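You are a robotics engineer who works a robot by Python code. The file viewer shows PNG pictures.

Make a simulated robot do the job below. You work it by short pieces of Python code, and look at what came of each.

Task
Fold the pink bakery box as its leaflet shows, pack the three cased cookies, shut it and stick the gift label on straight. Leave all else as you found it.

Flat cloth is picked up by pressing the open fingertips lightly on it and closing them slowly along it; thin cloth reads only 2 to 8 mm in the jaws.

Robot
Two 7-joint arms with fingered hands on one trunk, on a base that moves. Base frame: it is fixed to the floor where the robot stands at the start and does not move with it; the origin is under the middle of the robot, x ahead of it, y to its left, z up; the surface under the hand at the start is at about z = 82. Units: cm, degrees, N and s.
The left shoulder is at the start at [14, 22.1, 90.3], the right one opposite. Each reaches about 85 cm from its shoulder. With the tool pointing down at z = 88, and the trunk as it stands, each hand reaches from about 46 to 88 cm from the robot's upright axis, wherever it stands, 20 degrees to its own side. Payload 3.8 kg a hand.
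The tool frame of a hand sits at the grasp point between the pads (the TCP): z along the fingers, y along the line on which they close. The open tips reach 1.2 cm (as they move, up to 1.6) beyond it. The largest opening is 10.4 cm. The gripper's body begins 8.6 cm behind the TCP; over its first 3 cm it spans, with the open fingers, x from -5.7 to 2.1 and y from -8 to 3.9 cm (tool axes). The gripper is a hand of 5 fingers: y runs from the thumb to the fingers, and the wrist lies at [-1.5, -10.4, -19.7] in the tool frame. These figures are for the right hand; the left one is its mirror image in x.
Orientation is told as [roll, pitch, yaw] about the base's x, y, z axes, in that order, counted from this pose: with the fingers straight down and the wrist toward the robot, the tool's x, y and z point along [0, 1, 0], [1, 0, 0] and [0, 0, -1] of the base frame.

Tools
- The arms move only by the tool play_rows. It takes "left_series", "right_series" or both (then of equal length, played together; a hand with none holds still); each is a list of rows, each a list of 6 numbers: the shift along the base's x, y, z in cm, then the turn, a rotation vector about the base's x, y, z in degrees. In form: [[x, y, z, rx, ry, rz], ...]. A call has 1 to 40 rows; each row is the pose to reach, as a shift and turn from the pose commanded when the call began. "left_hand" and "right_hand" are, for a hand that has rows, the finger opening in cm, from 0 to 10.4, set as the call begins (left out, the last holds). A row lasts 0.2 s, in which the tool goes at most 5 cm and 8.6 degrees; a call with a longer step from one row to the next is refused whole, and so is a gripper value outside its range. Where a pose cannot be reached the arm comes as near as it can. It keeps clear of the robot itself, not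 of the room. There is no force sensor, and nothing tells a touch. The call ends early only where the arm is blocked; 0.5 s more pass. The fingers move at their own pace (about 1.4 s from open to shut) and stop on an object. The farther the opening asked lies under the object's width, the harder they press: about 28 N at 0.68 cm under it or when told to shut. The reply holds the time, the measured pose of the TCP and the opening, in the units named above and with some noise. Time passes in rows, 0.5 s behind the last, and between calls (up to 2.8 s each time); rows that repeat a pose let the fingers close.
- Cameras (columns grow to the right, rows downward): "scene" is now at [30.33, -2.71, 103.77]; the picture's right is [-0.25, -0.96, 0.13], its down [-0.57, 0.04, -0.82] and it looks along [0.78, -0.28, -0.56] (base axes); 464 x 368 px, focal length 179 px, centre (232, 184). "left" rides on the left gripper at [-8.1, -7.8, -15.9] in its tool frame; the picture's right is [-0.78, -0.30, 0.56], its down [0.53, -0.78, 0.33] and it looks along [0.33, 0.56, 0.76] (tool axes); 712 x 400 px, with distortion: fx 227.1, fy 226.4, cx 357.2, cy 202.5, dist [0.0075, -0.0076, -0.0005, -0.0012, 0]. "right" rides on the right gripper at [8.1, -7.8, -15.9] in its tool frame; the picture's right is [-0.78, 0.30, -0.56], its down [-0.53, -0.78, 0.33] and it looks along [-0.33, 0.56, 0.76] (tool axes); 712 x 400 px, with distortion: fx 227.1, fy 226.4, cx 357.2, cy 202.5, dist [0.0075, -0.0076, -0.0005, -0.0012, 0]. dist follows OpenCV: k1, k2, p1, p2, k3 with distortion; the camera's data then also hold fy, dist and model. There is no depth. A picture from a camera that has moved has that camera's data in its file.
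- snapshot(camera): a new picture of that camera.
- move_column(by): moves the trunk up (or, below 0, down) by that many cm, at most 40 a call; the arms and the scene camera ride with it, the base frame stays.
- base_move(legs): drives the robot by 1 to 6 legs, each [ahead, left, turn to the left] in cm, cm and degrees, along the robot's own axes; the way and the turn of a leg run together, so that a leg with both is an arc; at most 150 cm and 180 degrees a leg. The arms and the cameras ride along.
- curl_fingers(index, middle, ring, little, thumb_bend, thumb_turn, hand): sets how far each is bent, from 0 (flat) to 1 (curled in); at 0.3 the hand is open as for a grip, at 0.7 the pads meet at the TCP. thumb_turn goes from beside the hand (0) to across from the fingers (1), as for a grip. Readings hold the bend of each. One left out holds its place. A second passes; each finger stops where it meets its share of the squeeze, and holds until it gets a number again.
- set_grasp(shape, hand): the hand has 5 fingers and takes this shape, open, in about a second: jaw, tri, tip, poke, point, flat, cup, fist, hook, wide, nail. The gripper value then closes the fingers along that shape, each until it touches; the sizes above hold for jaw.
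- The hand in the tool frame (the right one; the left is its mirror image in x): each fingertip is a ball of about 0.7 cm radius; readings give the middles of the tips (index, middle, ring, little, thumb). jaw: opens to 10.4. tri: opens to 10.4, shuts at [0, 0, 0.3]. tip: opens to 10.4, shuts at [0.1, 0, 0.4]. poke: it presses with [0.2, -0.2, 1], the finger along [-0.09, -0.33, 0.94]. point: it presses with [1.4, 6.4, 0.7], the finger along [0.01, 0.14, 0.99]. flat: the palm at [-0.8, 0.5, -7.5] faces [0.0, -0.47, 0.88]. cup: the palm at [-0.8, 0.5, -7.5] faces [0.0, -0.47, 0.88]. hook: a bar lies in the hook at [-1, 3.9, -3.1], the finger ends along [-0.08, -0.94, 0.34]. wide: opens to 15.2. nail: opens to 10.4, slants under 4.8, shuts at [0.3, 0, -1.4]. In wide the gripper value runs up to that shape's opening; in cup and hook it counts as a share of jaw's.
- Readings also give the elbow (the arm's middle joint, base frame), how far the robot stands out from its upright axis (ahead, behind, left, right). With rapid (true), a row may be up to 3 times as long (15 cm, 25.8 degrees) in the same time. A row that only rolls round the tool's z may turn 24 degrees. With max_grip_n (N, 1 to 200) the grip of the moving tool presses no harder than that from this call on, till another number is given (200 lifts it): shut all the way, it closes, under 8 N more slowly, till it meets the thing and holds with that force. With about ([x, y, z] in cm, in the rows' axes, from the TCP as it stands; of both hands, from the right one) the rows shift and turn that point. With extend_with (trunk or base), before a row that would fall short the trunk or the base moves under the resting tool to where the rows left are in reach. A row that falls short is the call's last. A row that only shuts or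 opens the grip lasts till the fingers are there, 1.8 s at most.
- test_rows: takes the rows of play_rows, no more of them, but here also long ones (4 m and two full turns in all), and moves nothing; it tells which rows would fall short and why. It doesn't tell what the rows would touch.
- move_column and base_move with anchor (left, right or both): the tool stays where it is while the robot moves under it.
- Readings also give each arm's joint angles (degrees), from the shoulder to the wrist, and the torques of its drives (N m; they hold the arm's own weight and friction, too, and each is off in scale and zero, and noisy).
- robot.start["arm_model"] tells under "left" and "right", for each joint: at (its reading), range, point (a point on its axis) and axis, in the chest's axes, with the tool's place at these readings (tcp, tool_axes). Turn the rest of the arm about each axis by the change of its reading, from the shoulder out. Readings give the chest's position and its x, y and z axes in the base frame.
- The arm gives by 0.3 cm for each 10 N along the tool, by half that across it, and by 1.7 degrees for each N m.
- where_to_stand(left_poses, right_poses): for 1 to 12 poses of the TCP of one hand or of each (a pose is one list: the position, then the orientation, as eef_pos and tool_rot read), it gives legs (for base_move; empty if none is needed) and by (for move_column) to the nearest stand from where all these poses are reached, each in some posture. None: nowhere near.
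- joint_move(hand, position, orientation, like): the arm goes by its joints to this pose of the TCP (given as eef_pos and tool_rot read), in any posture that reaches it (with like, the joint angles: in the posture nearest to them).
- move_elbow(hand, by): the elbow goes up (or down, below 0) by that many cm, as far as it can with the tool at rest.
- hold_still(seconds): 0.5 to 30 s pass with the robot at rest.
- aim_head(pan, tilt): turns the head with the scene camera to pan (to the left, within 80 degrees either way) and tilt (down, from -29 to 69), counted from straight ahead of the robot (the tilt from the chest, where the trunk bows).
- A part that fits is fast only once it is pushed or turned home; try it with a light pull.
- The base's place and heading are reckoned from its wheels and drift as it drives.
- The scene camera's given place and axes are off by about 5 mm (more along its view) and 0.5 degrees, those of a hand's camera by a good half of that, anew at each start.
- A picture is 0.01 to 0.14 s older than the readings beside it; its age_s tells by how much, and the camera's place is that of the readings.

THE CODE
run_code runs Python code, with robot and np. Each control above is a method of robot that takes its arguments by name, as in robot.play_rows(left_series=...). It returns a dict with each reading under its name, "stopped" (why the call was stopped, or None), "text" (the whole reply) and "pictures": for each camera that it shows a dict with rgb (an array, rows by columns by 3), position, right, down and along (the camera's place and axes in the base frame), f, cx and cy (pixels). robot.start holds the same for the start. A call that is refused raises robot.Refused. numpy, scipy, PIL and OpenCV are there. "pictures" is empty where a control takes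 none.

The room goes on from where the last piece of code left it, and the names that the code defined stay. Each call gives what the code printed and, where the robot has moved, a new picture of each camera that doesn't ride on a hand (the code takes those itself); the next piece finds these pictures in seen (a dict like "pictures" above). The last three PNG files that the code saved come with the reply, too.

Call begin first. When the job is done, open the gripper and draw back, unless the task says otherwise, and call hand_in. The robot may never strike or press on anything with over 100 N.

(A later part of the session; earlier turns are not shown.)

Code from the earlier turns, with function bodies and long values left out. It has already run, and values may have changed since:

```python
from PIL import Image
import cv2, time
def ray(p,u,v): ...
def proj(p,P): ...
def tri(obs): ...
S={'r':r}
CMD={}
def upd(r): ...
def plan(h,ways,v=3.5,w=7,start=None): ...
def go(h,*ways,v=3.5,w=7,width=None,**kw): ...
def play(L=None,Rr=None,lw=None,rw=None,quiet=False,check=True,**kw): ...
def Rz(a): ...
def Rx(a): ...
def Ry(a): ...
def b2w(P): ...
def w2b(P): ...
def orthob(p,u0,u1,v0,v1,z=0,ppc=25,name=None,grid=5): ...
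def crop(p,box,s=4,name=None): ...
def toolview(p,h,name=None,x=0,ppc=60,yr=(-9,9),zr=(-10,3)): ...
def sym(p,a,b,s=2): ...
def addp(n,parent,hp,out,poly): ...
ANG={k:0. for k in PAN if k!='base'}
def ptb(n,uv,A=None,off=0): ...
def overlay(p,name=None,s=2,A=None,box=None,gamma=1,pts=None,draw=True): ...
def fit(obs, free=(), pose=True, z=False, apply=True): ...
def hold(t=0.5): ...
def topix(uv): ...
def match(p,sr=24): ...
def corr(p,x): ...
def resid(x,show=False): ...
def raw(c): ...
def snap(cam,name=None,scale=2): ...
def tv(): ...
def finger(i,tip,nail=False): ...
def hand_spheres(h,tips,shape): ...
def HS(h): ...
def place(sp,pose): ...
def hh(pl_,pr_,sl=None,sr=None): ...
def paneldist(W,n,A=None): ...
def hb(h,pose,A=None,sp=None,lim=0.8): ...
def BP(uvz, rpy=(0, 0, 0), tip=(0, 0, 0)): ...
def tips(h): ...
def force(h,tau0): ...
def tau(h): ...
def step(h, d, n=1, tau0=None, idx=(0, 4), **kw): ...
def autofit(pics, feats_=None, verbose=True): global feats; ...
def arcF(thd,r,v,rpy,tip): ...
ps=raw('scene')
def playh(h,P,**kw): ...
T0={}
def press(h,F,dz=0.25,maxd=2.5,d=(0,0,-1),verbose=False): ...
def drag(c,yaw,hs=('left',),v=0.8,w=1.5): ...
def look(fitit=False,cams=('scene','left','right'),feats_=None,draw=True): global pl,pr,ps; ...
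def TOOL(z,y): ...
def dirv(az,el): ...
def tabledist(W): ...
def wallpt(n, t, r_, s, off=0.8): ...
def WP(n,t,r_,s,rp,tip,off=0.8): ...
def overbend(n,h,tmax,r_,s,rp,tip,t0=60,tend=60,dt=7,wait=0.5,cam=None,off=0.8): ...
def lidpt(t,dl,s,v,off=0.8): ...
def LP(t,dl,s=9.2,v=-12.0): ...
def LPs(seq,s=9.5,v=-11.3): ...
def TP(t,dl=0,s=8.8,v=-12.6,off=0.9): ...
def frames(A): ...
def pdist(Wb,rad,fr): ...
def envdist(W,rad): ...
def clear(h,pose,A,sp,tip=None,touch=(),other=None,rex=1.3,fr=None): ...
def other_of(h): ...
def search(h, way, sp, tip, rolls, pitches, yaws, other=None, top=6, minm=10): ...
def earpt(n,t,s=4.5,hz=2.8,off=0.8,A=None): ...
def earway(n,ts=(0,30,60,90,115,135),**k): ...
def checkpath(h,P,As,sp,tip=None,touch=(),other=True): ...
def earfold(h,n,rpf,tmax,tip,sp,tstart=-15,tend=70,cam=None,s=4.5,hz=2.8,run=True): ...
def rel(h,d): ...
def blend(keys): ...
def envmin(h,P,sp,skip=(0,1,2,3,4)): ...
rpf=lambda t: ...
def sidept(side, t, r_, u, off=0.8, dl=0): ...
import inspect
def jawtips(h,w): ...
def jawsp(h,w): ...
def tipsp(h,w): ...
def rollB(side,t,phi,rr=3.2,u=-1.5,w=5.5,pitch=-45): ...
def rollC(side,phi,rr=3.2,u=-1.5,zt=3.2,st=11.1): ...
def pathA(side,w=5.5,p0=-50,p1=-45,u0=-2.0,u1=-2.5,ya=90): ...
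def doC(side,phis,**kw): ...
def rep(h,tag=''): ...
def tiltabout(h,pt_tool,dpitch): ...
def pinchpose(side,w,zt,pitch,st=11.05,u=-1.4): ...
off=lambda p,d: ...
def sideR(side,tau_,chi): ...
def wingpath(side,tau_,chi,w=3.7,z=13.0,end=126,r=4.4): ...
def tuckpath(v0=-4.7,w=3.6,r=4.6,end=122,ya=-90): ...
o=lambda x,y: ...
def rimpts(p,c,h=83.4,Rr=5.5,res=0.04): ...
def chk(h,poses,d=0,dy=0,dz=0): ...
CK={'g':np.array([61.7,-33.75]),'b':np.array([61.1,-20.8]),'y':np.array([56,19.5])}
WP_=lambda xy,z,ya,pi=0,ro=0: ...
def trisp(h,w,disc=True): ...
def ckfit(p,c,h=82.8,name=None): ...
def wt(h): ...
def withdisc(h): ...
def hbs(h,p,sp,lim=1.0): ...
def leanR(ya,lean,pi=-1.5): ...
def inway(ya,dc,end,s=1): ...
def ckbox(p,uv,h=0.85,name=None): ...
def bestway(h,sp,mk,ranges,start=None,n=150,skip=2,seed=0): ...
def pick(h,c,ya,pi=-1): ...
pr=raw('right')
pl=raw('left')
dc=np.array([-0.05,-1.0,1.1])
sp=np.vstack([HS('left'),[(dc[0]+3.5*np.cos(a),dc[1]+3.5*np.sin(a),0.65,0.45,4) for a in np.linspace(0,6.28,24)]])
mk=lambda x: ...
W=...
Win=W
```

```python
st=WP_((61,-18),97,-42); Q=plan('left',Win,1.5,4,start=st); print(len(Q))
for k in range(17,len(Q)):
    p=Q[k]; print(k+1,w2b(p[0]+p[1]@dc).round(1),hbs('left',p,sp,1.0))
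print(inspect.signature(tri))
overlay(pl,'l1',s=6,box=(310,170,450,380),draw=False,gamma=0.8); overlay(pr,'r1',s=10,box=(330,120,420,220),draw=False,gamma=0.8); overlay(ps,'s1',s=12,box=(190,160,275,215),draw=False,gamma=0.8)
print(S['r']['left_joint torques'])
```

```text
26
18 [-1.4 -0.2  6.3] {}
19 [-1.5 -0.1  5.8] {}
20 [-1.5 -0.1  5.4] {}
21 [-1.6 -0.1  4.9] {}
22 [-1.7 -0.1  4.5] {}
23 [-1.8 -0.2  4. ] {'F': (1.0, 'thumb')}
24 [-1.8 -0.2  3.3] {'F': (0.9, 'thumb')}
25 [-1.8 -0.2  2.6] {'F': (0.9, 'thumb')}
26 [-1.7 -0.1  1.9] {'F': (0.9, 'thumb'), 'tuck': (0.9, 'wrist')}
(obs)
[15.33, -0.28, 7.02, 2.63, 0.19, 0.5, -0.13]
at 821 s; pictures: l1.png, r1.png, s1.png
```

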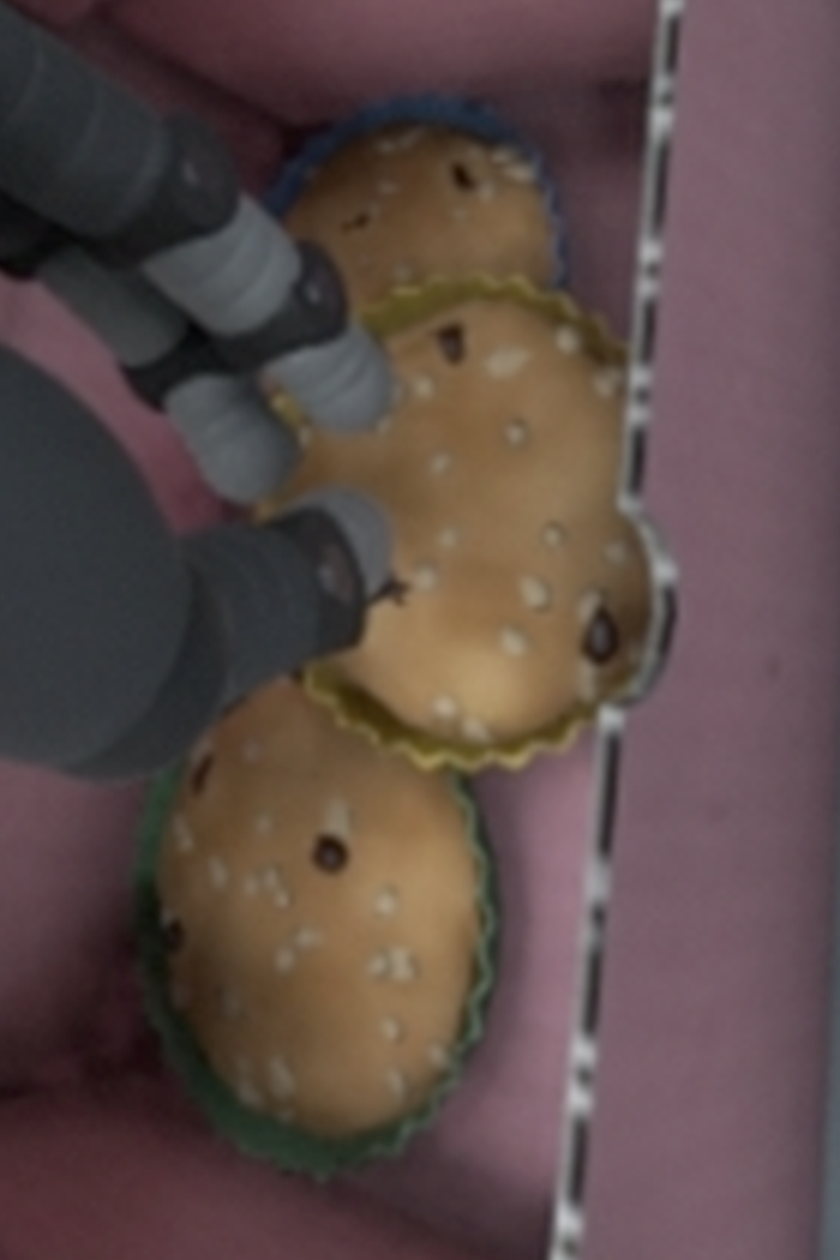

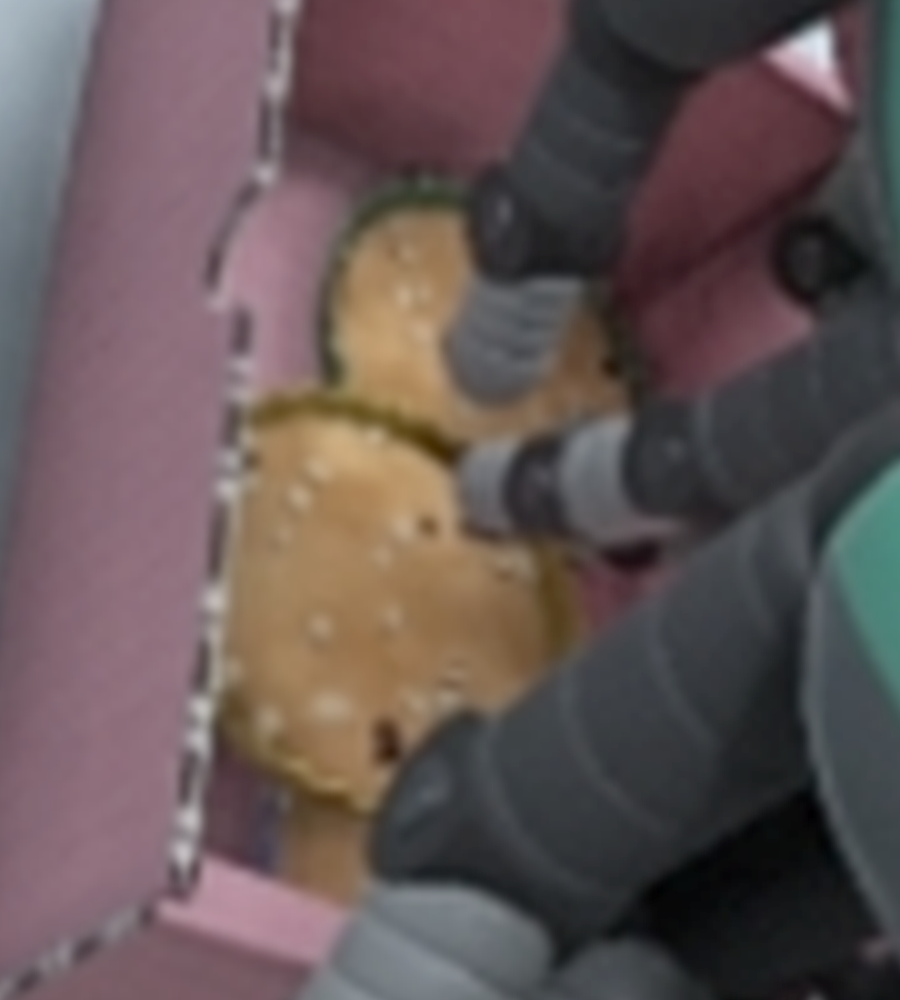

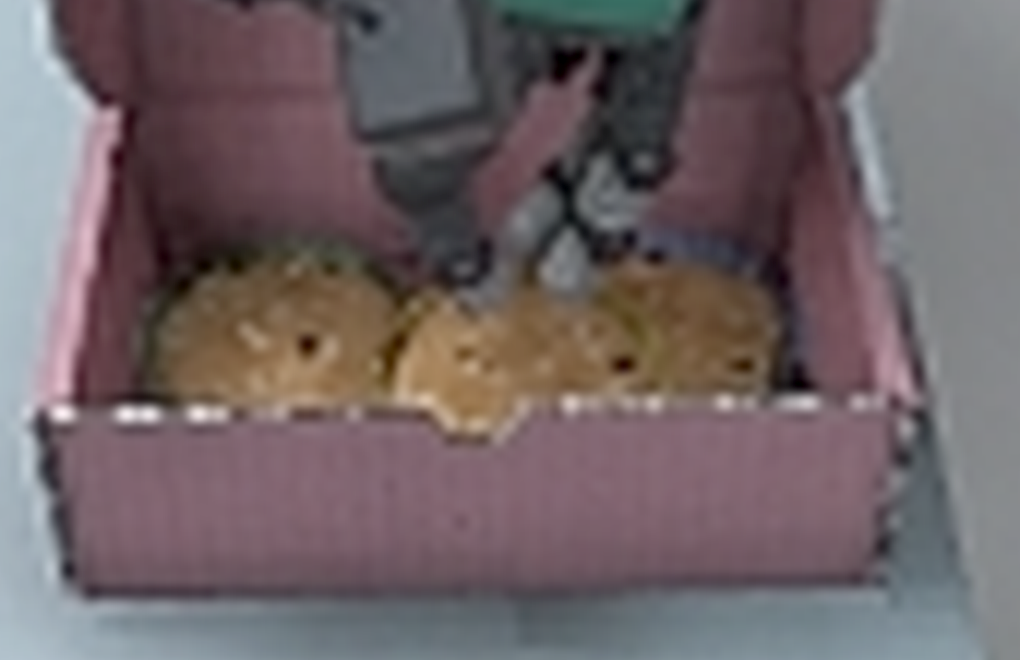

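```python
def tr(*obs):
    A=np.zeros((3,3)); b=np.zeros(3); rs=[]
    for p,x,y in obs:
        o,d=ray(p,x,y); M=np.eye(3)-np.outer(d,d); A+=M; b+=M@o; rs.append((M,o))
    X=np.linalg.solve(A,b); return X,[round(float(np.linalg.norm(M@(X-o))),2) for M,o in rs]
Lc=lambda x,y:(pl,310+(x+.5)/6-.5,170+(y+.5)/6-.5); Rc=lambda x,y:(pr,330+(x+.5)/10-.5,120+(y+.5)/10-.5); Sc=lambda x,y:(ps,190+(x+.5)/12-.5,160+(y+.5)/12-.5)
for n,ob in [('y raisin',[Lc(452,343),Rc(385,742),Sc(622,365)]),('y small',[Lc(393,590),Rc(428,525),Sc(467,355)]),('y oat',[Lc(517,433),Rc(320,627)]),('y oat2',[Lc(605,381),Rc(268,720)]),('y oat3',[Lc(513,640),Rc(318,472)]),
             ('g raisin',[Lc(330,853),Sc(308,345)]),('g oat',[Lc(393,965),Rc(402,250)]),('b raisin',[Lc(462,178),Sc(742,366)])]:
    X,e=tr(*ob); print(n,w2b(X).round(2),e)
```

```text
y raisin [-0.29 -4.13  1.88] [0.06, 0.04, 0.05]
y small [0.1  0.1  2.07] [0.11, 0.04, 0.1]
y oat [-1.75 -2.59  1.89] [0.0, 0.0]
y oat2 [-2.12 -3.81  0.54] [0.34, 0.34]
y oat3 [-1.79  0.65  1.43] [0.0, 0.0]
g raisin [1.25 4.47 1.43] [0.06, 0.06]
g oat [-0.75  5.63  2.01] [0.09, 0.09]
b raisin [ 0.94 -7.67  0.56] [0.01, 0.01]
at 821 s; pictures: none, as the robot has not moved
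```

```python
hold(0.5); sp_=HS('left'); print(S['r']['left_width'],w2b(CMD['left'][0]))
Q=plan('left',[BP((-3.5,0.5,8.3),leanR(-52,12)),BP((-9,4,9.5),leanR(-50,8)),BP((-9,10,12),(0,0,-80))],v=1.5,w=4)
print([round(float(clear('left',p,ANG,sp_)[0]),1) for p in Q])
play(L=Q,quiet=True,max_grip_n=200)
upd(robot.set_grasp(shape='jaw',hand='right'))
go('right',BP((-9,-12,12),(0,0,80)),width=2,quiet=True); hold(0.5)
look(draw=False)
overlay(pl,'left',s=5,box=(230,90,430,290),draw=False,gamma=0.8); overlay(pr,'right',s=5,box=(290,70,490,270),draw=False,gamma=0.8)
```

```text
0.03 [-1.24 -1.28  7.02]
[0.4, 0.7, 0.8, 1.2, 1.3, 1.3, 1.8, 2.3, 2.5, 2.8, 3.1, 3.4, 3.4, 3.3, 3.4, 3.4]
at 828 s; pictures: scene, scene.png, left.png, right.png
```

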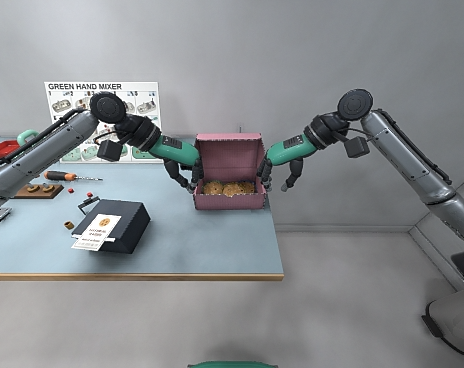

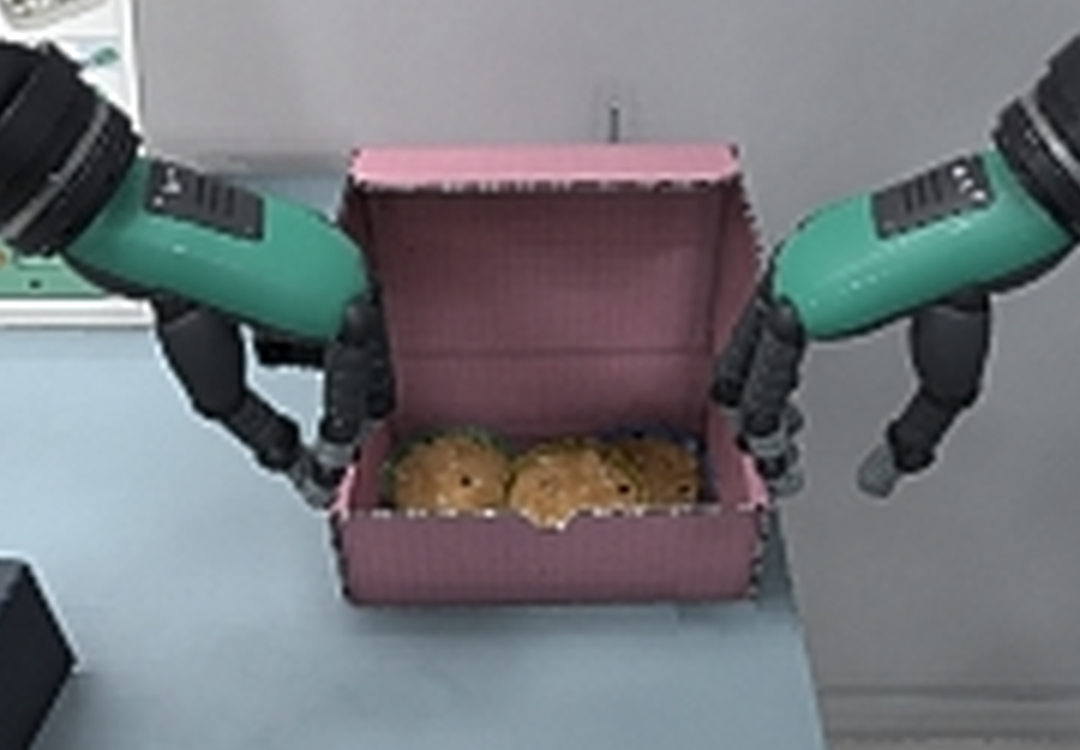

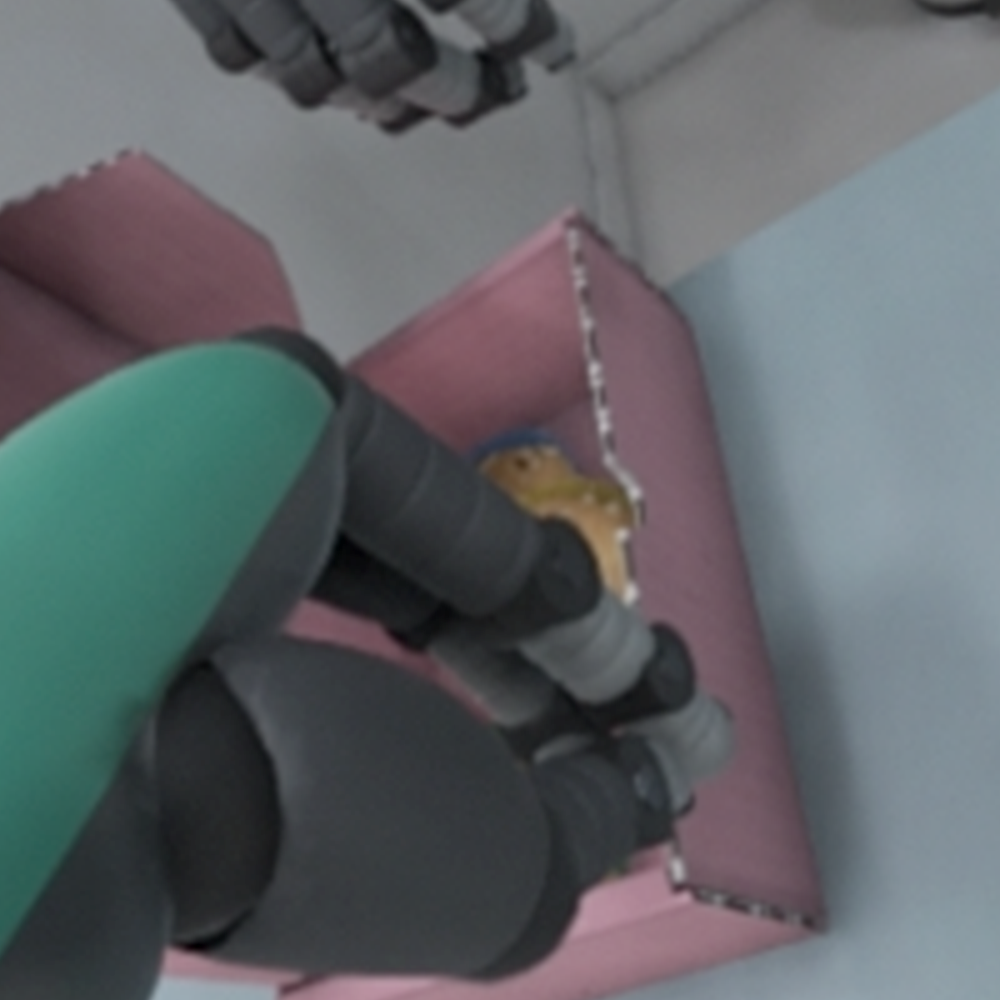

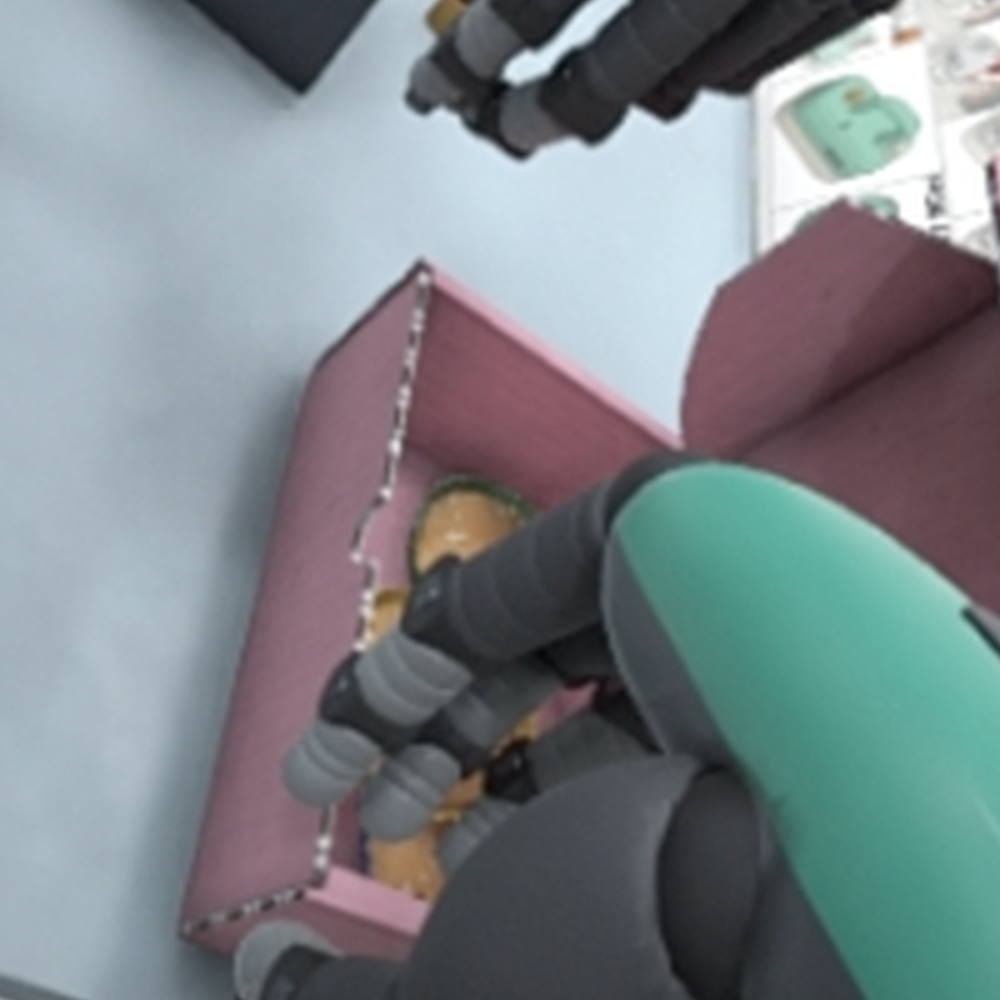

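```python
L=plan('left',[BP((-4,17,13),(0,0,-90)),BP((3,17,12),(0,-5,-95))]); Rr=plan('right',[BP((-4,-17,13),(0,0,90)),BP((3,-17,12),(0,-5,95))])
checkpath('left',L,ANG,HS('left'),other=False); checkpath('right',Rr,ANG,HS('right'),other=False)
play(L=L,quiet=True); play(Rr=Rr,quiet=True)
look(draw=False)
overlay(pl,'left',s=5,box=(290,110,490,310),draw=False,gamma=0.8); overlay(pr,'right',s=5,box=(230,110,430,310),draw=False,gamma=0.8)
```

```text
min clearance 2.66 ('wL', 'little') at 0 of 6
min clearance 1.98 ('wR', 'middle') at 4 of 6
at 832 s; pictures: scene, scene.png, left.png, right.png
```

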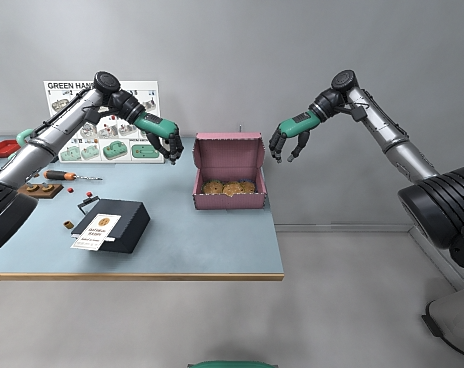

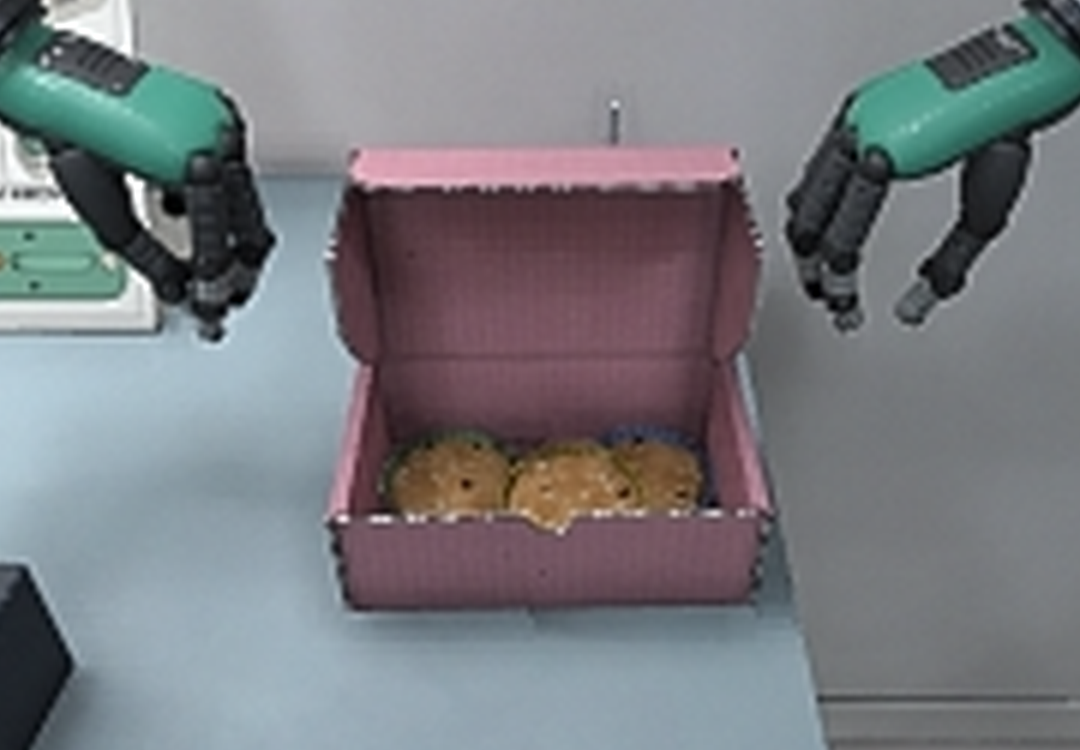

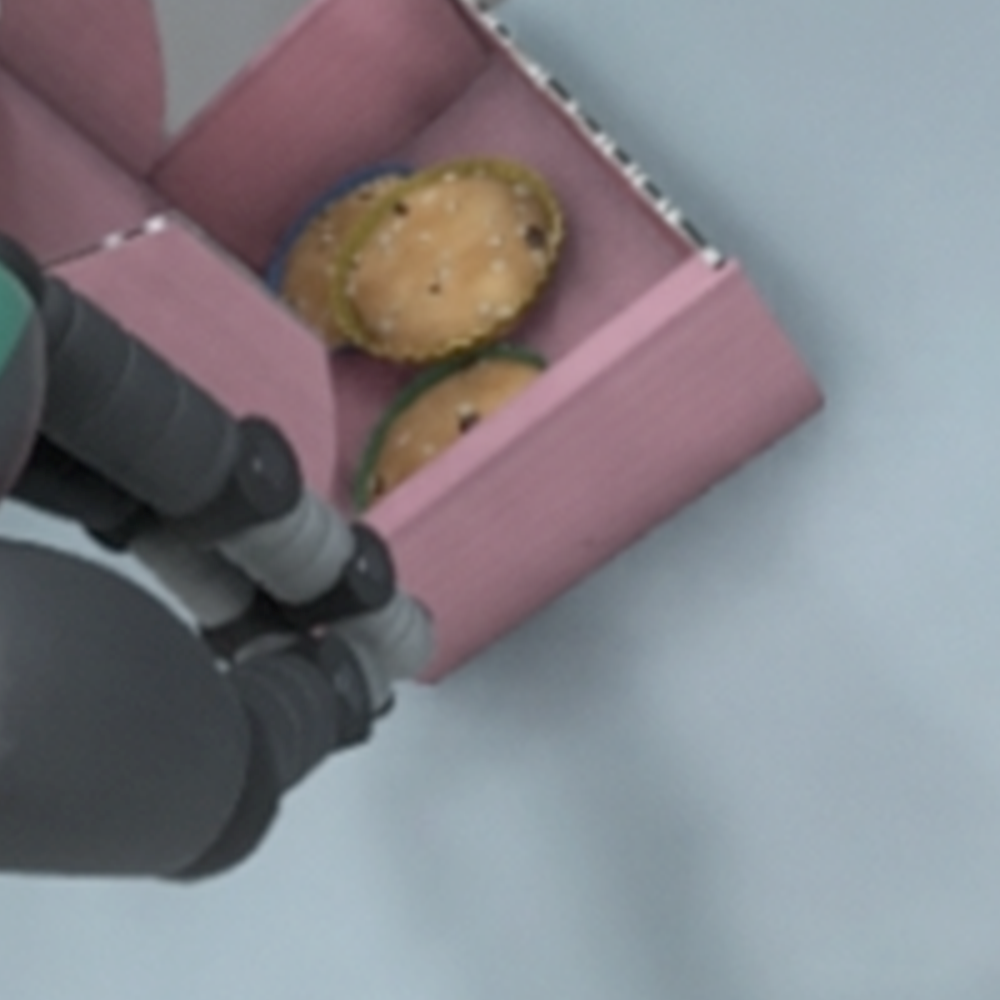

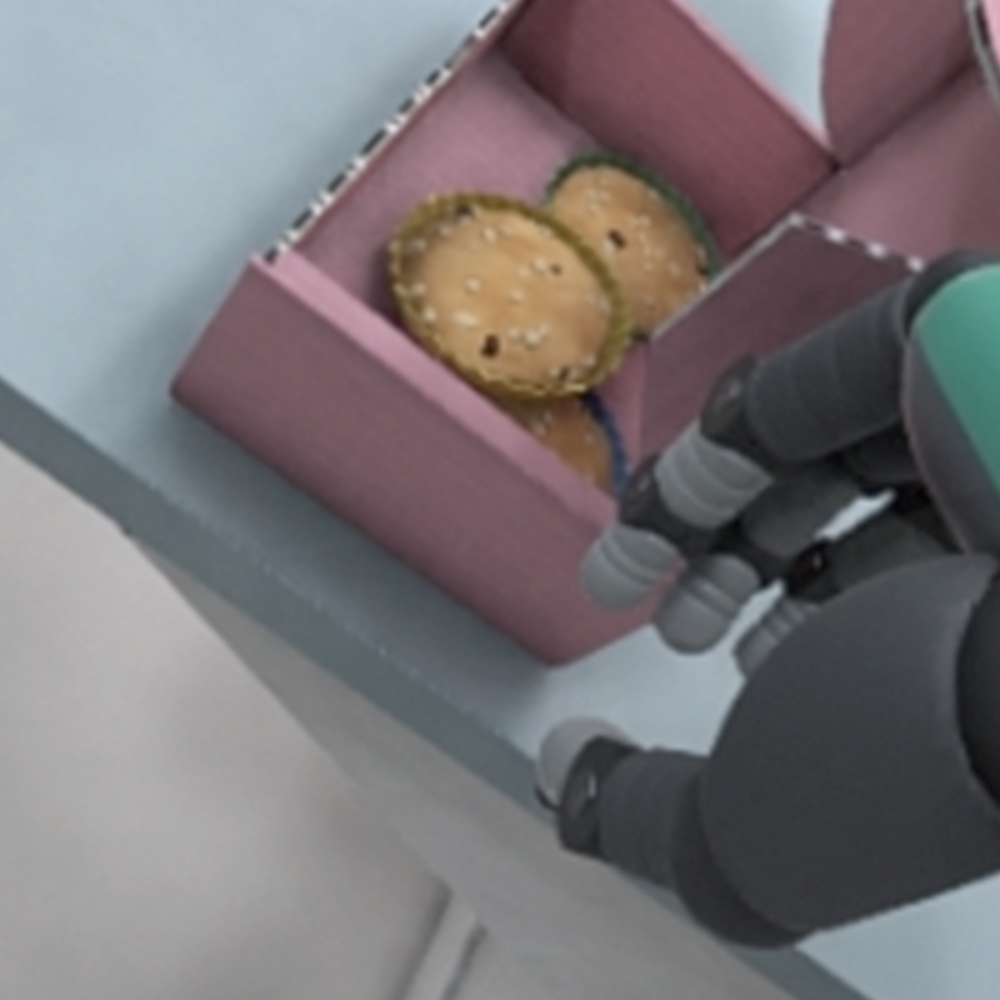

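```python
Lc=lambda x,y:(pl,290+(x+.5)/5-.5,110+(y+.5)/5-.5); Rc=lambda x,y:(pr,230+(x+.5)/5-.5,110+(y+.5)/5-.5)
for n,ob in [('y R1',[Lc(400,208),Rc(490,347)]),('y small',[Lc(435,288),Rc(557,270)]),('y R2',[Lc(535,237),Rc(462,213)]),('g',[Lc(468,423),Rc(617,240)])]:
    X,e=tr(*ob); print(n,w2b(X).round(2),e)
sb=S['sbox']; o=lambda x,y:(x+sb[0]*6,y+sb[1]*6); l5=lambda x,y:(x+290*5,y+550); r5=lambda x,y:(x+230*5,y+550)
obs=[(pl,5,'base',(-6.5,10.35),l5(823,403)),(pl,5,'base',(6.5,10.35),l5(432,683)),(pr,5,'base',(-6.5,-10.35),r5(172,392)),(pr,5,'base',(6.5,-10.35),r5(556,665)),
(pl,5,'F',(-12.85,10),l5(716,262)),(pr,5,'F',(-12.85,-10),r5(270,258)),(pl,5,'sL',(-6.5,16.85),l5(735,262)),(pr,5,'sR',(-6.5,-16.85),r5(252,259)),
(pl,5,'wL',(22.8,14.85),l5(168,217)),(pr,5,'wR',(22.8,-14.85),r5(795,220)),(ps,6,'wL',(22.8,14.85),o(329,262)),(ps,6,'wR',(22.8,-14.85),o(762,252)),
(ps,6,'lid',(25.5,9.15),o(352,151)),(ps,6,'lid',(25.5,-9.15),o(738,149)),(ps,6,'base',(-6.5,10.35),o(347,609)),(ps,6,'base',(-6.5,-10.35),o(753,603))]
fit(obs,free=('F','lid','wL','wR','sL','sR'))
look()
```

```text
y R1 [-0.46 -4.29  2.03] [0.1, 0.1]
y small [-0.03  0.06  2.11] [0.12, 0.12]
y R2 [-3.38  0.24  1.19] [0.1, 0.1]
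g [1.44 4.45 1.04] [0.09, 0.09]
shift [ 0.05 -0.15  0.    0.26] {'F': np.float64(90.9), 'lid': np.float64(0.3), 'wL': np.float64(82.4), 'wR': np.float64(80.4), 'sL': np.float64(86.6), 'sR': np.float64(87.8)} res [0.23 0.25 0.16 0.06 0.22 0.13 0.12 0.04 0.24 0.19 0.14 0.17 0.24 0.45
 0.12 0.09]
{'c': array([ 78.36, -32.41,  82.2 ]), 'yaw': np.float64(7.721593584476914)}
at 832 s; pictures: scene.png, left.png, right.png
```

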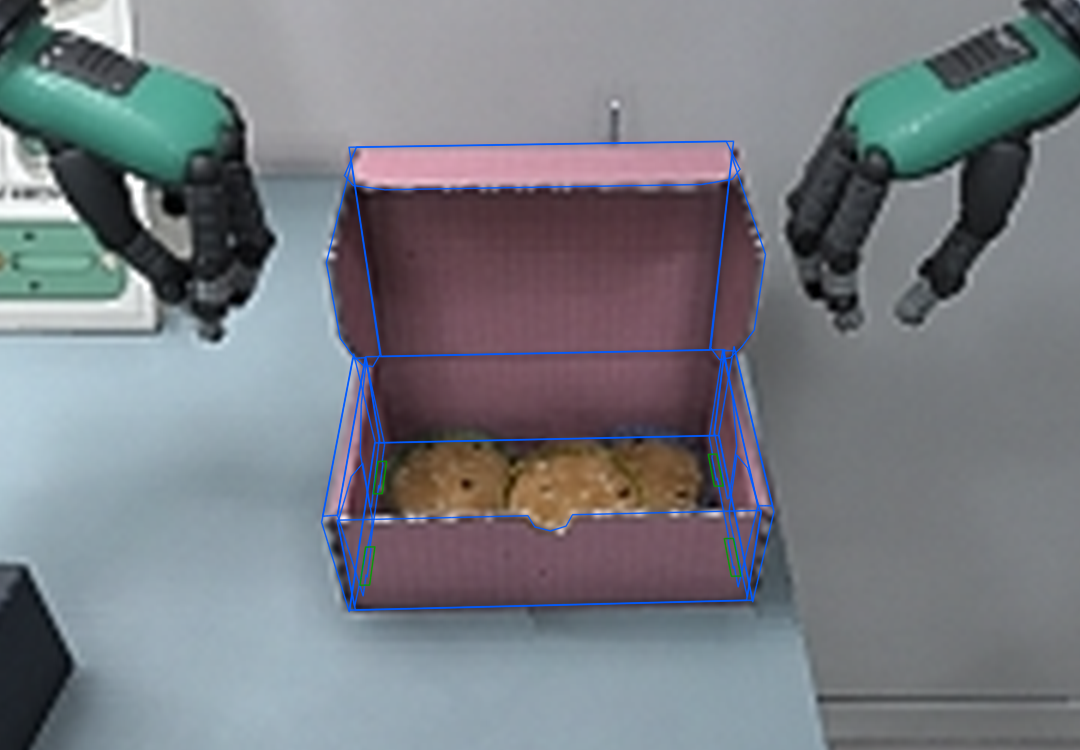

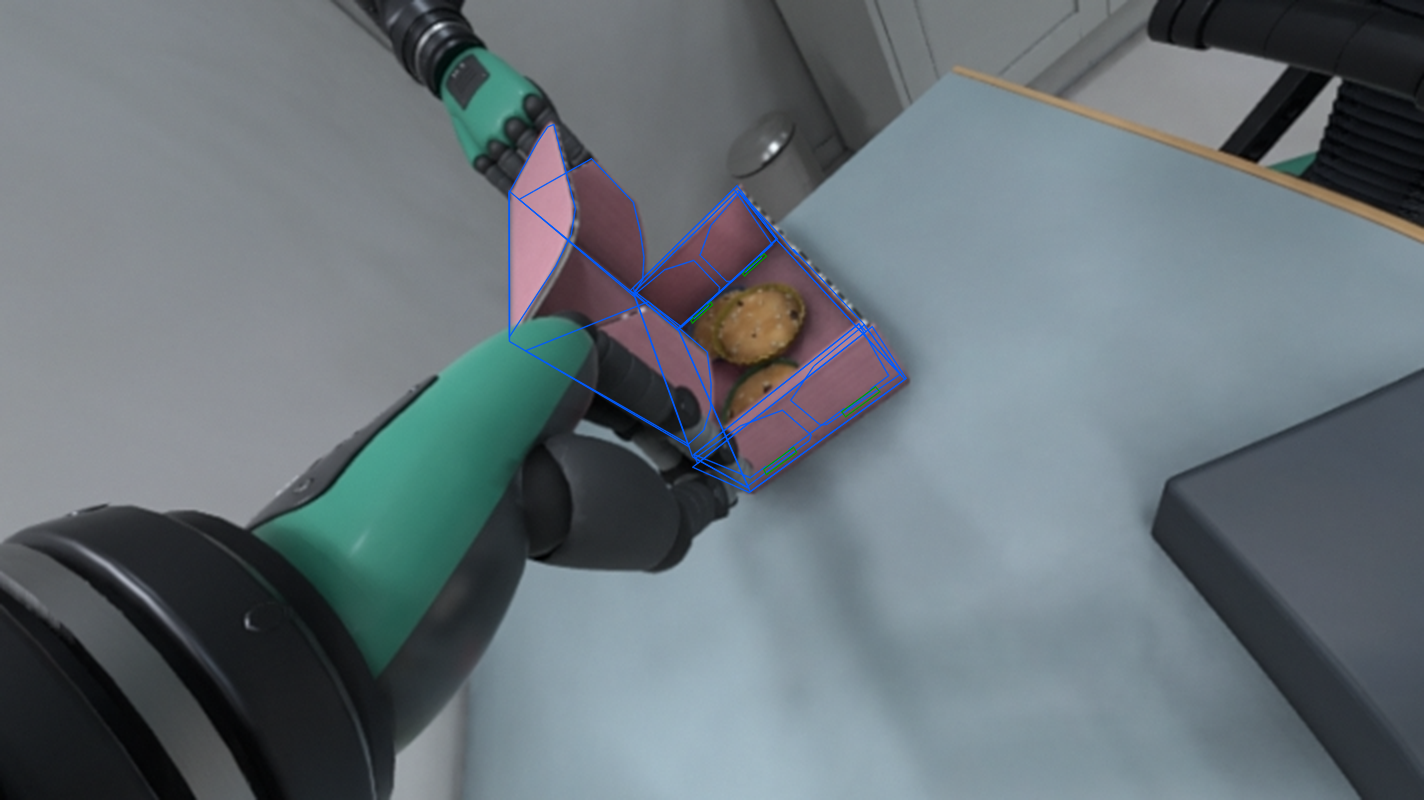

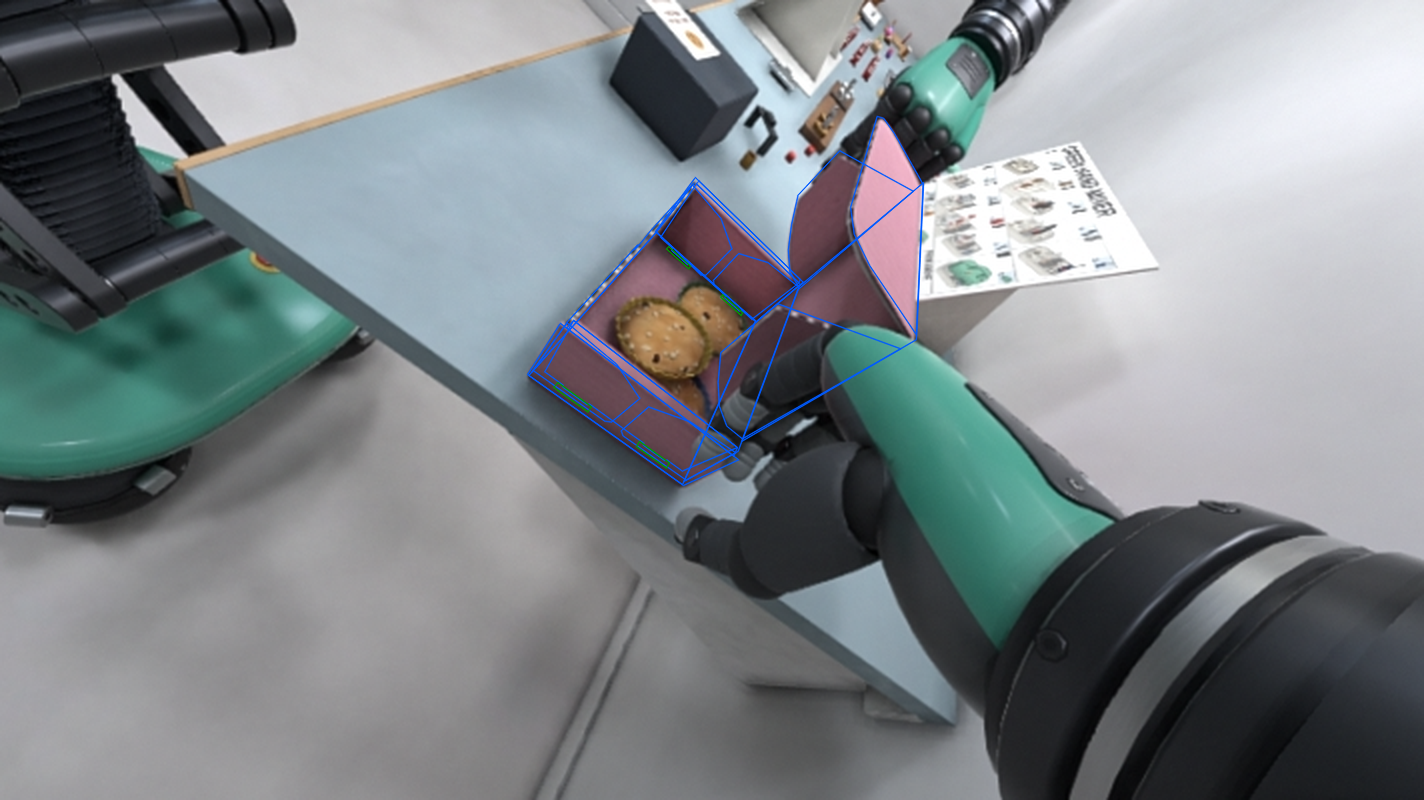

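```python
ANG.update(sL=88,sR=88,tL=91,iL=93,tR=91,iR=93)
def boxortho(p,h,res=0.03):
    us=np.arange(7,-7,-res); vs=np.arange(10.5,-10.5,-res); U,V=np.meshgrid(us,vs,indexing='ij')
    uv=proj(p,b2w(np.c_[U.ravel(),V.ravel(),np.full(U.size,h)])).reshape(*U.shape,2).astype(np.float32)
    im=cv2.remap(p['rgb'],uv[...,0],uv[...,1],cv2.INTER_CUBIC); im=(255*(im/255.)**0.7).astype(np.uint8)
    f=lambda u,v:(int((10.5-v)/res),int((7-u)/res))
    cv2.rectangle(im,f(6.33,9.5),f(-6.33,-9.5),(0,90,255),1)
    for c in [(2.6,5.75),(2.6,-5.75),(-2.3,0)]: cv2.circle(im,f(*c),int(4.0/res),(255,0,0),1)
    return im
Image.fromarray(np.vstack([np.hstack([boxortho(pl,0.85),boxortho(pr,0.85)]),np.hstack([boxortho(ps,0.85),boxortho(ps,1.8)])])).save('bo.png')
upd(robot.set_grasp(shape='poke',hand='right')); upd(robot.set_grasp(shape='poke',hand='left')); hold(0.5)
print(S['r']['right_fingertips'],S['r']['left_fingertips'])
```

```text
[[0.21, -0.07, 0.36], [-0.91, -0.31, -4.64], [-2.51, -0.64, -5.48], [-3.77, -0.86, -6.08], [0.6, -0.32, -4.14]] [[-0.19, 0.12, 0.3], [0.92, -0.46, -4.66], [2.45, -0.63, -5.43], [3.68, -0.76, -6.17], [-0.71, -0.26, -4.04]]
at 835 s; pictures: scene, bo.png
```

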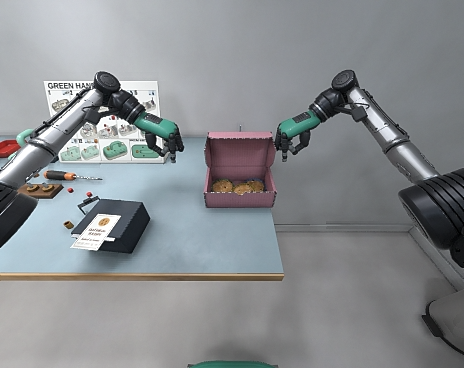

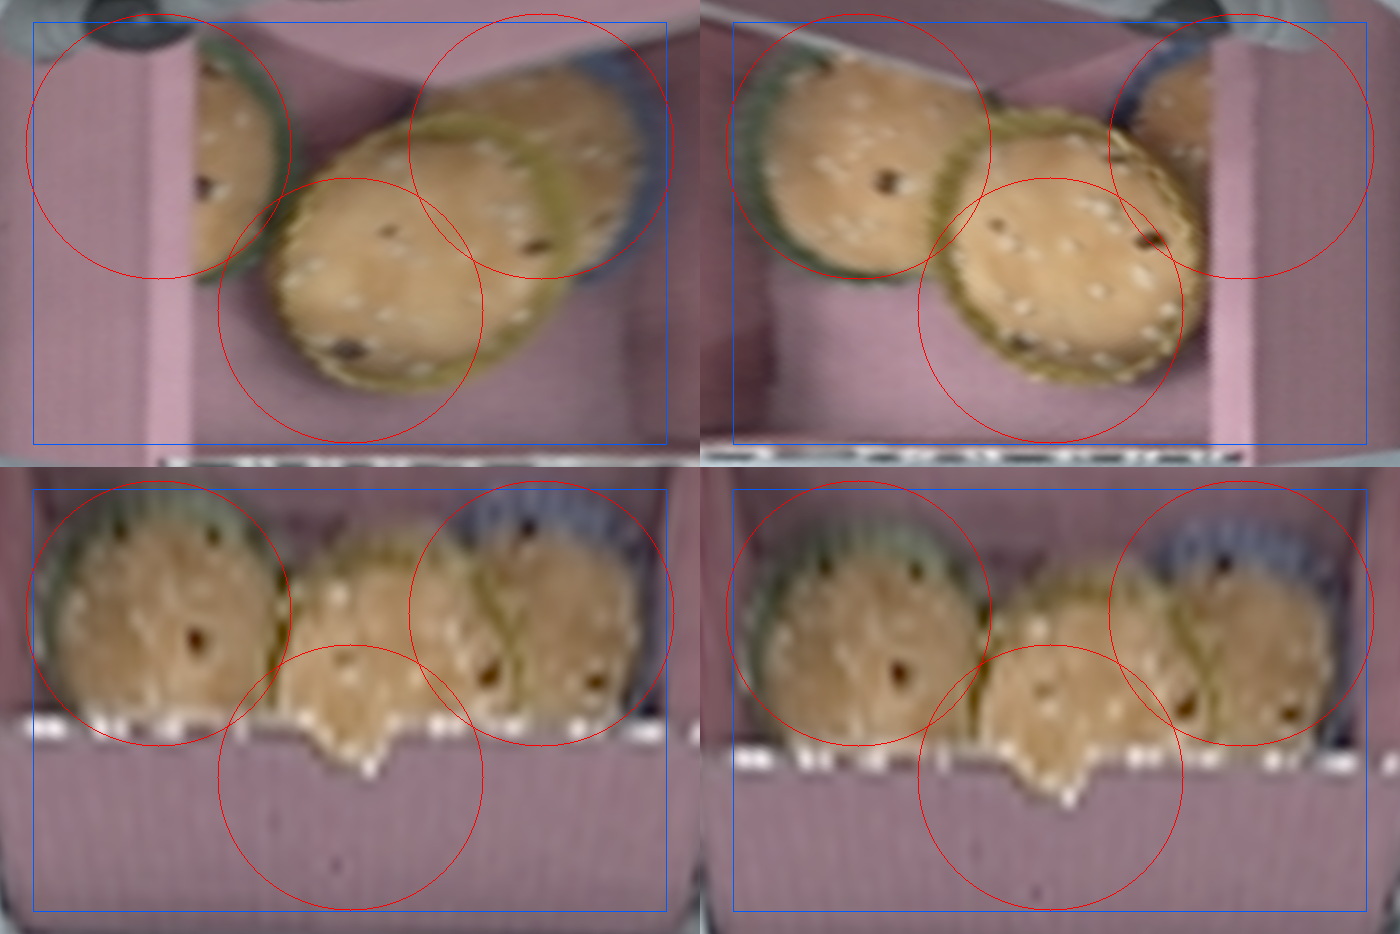

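```python
look(draw=False)
```

```text
at 835 s; pictures: scene.png, left.png, right.png
```

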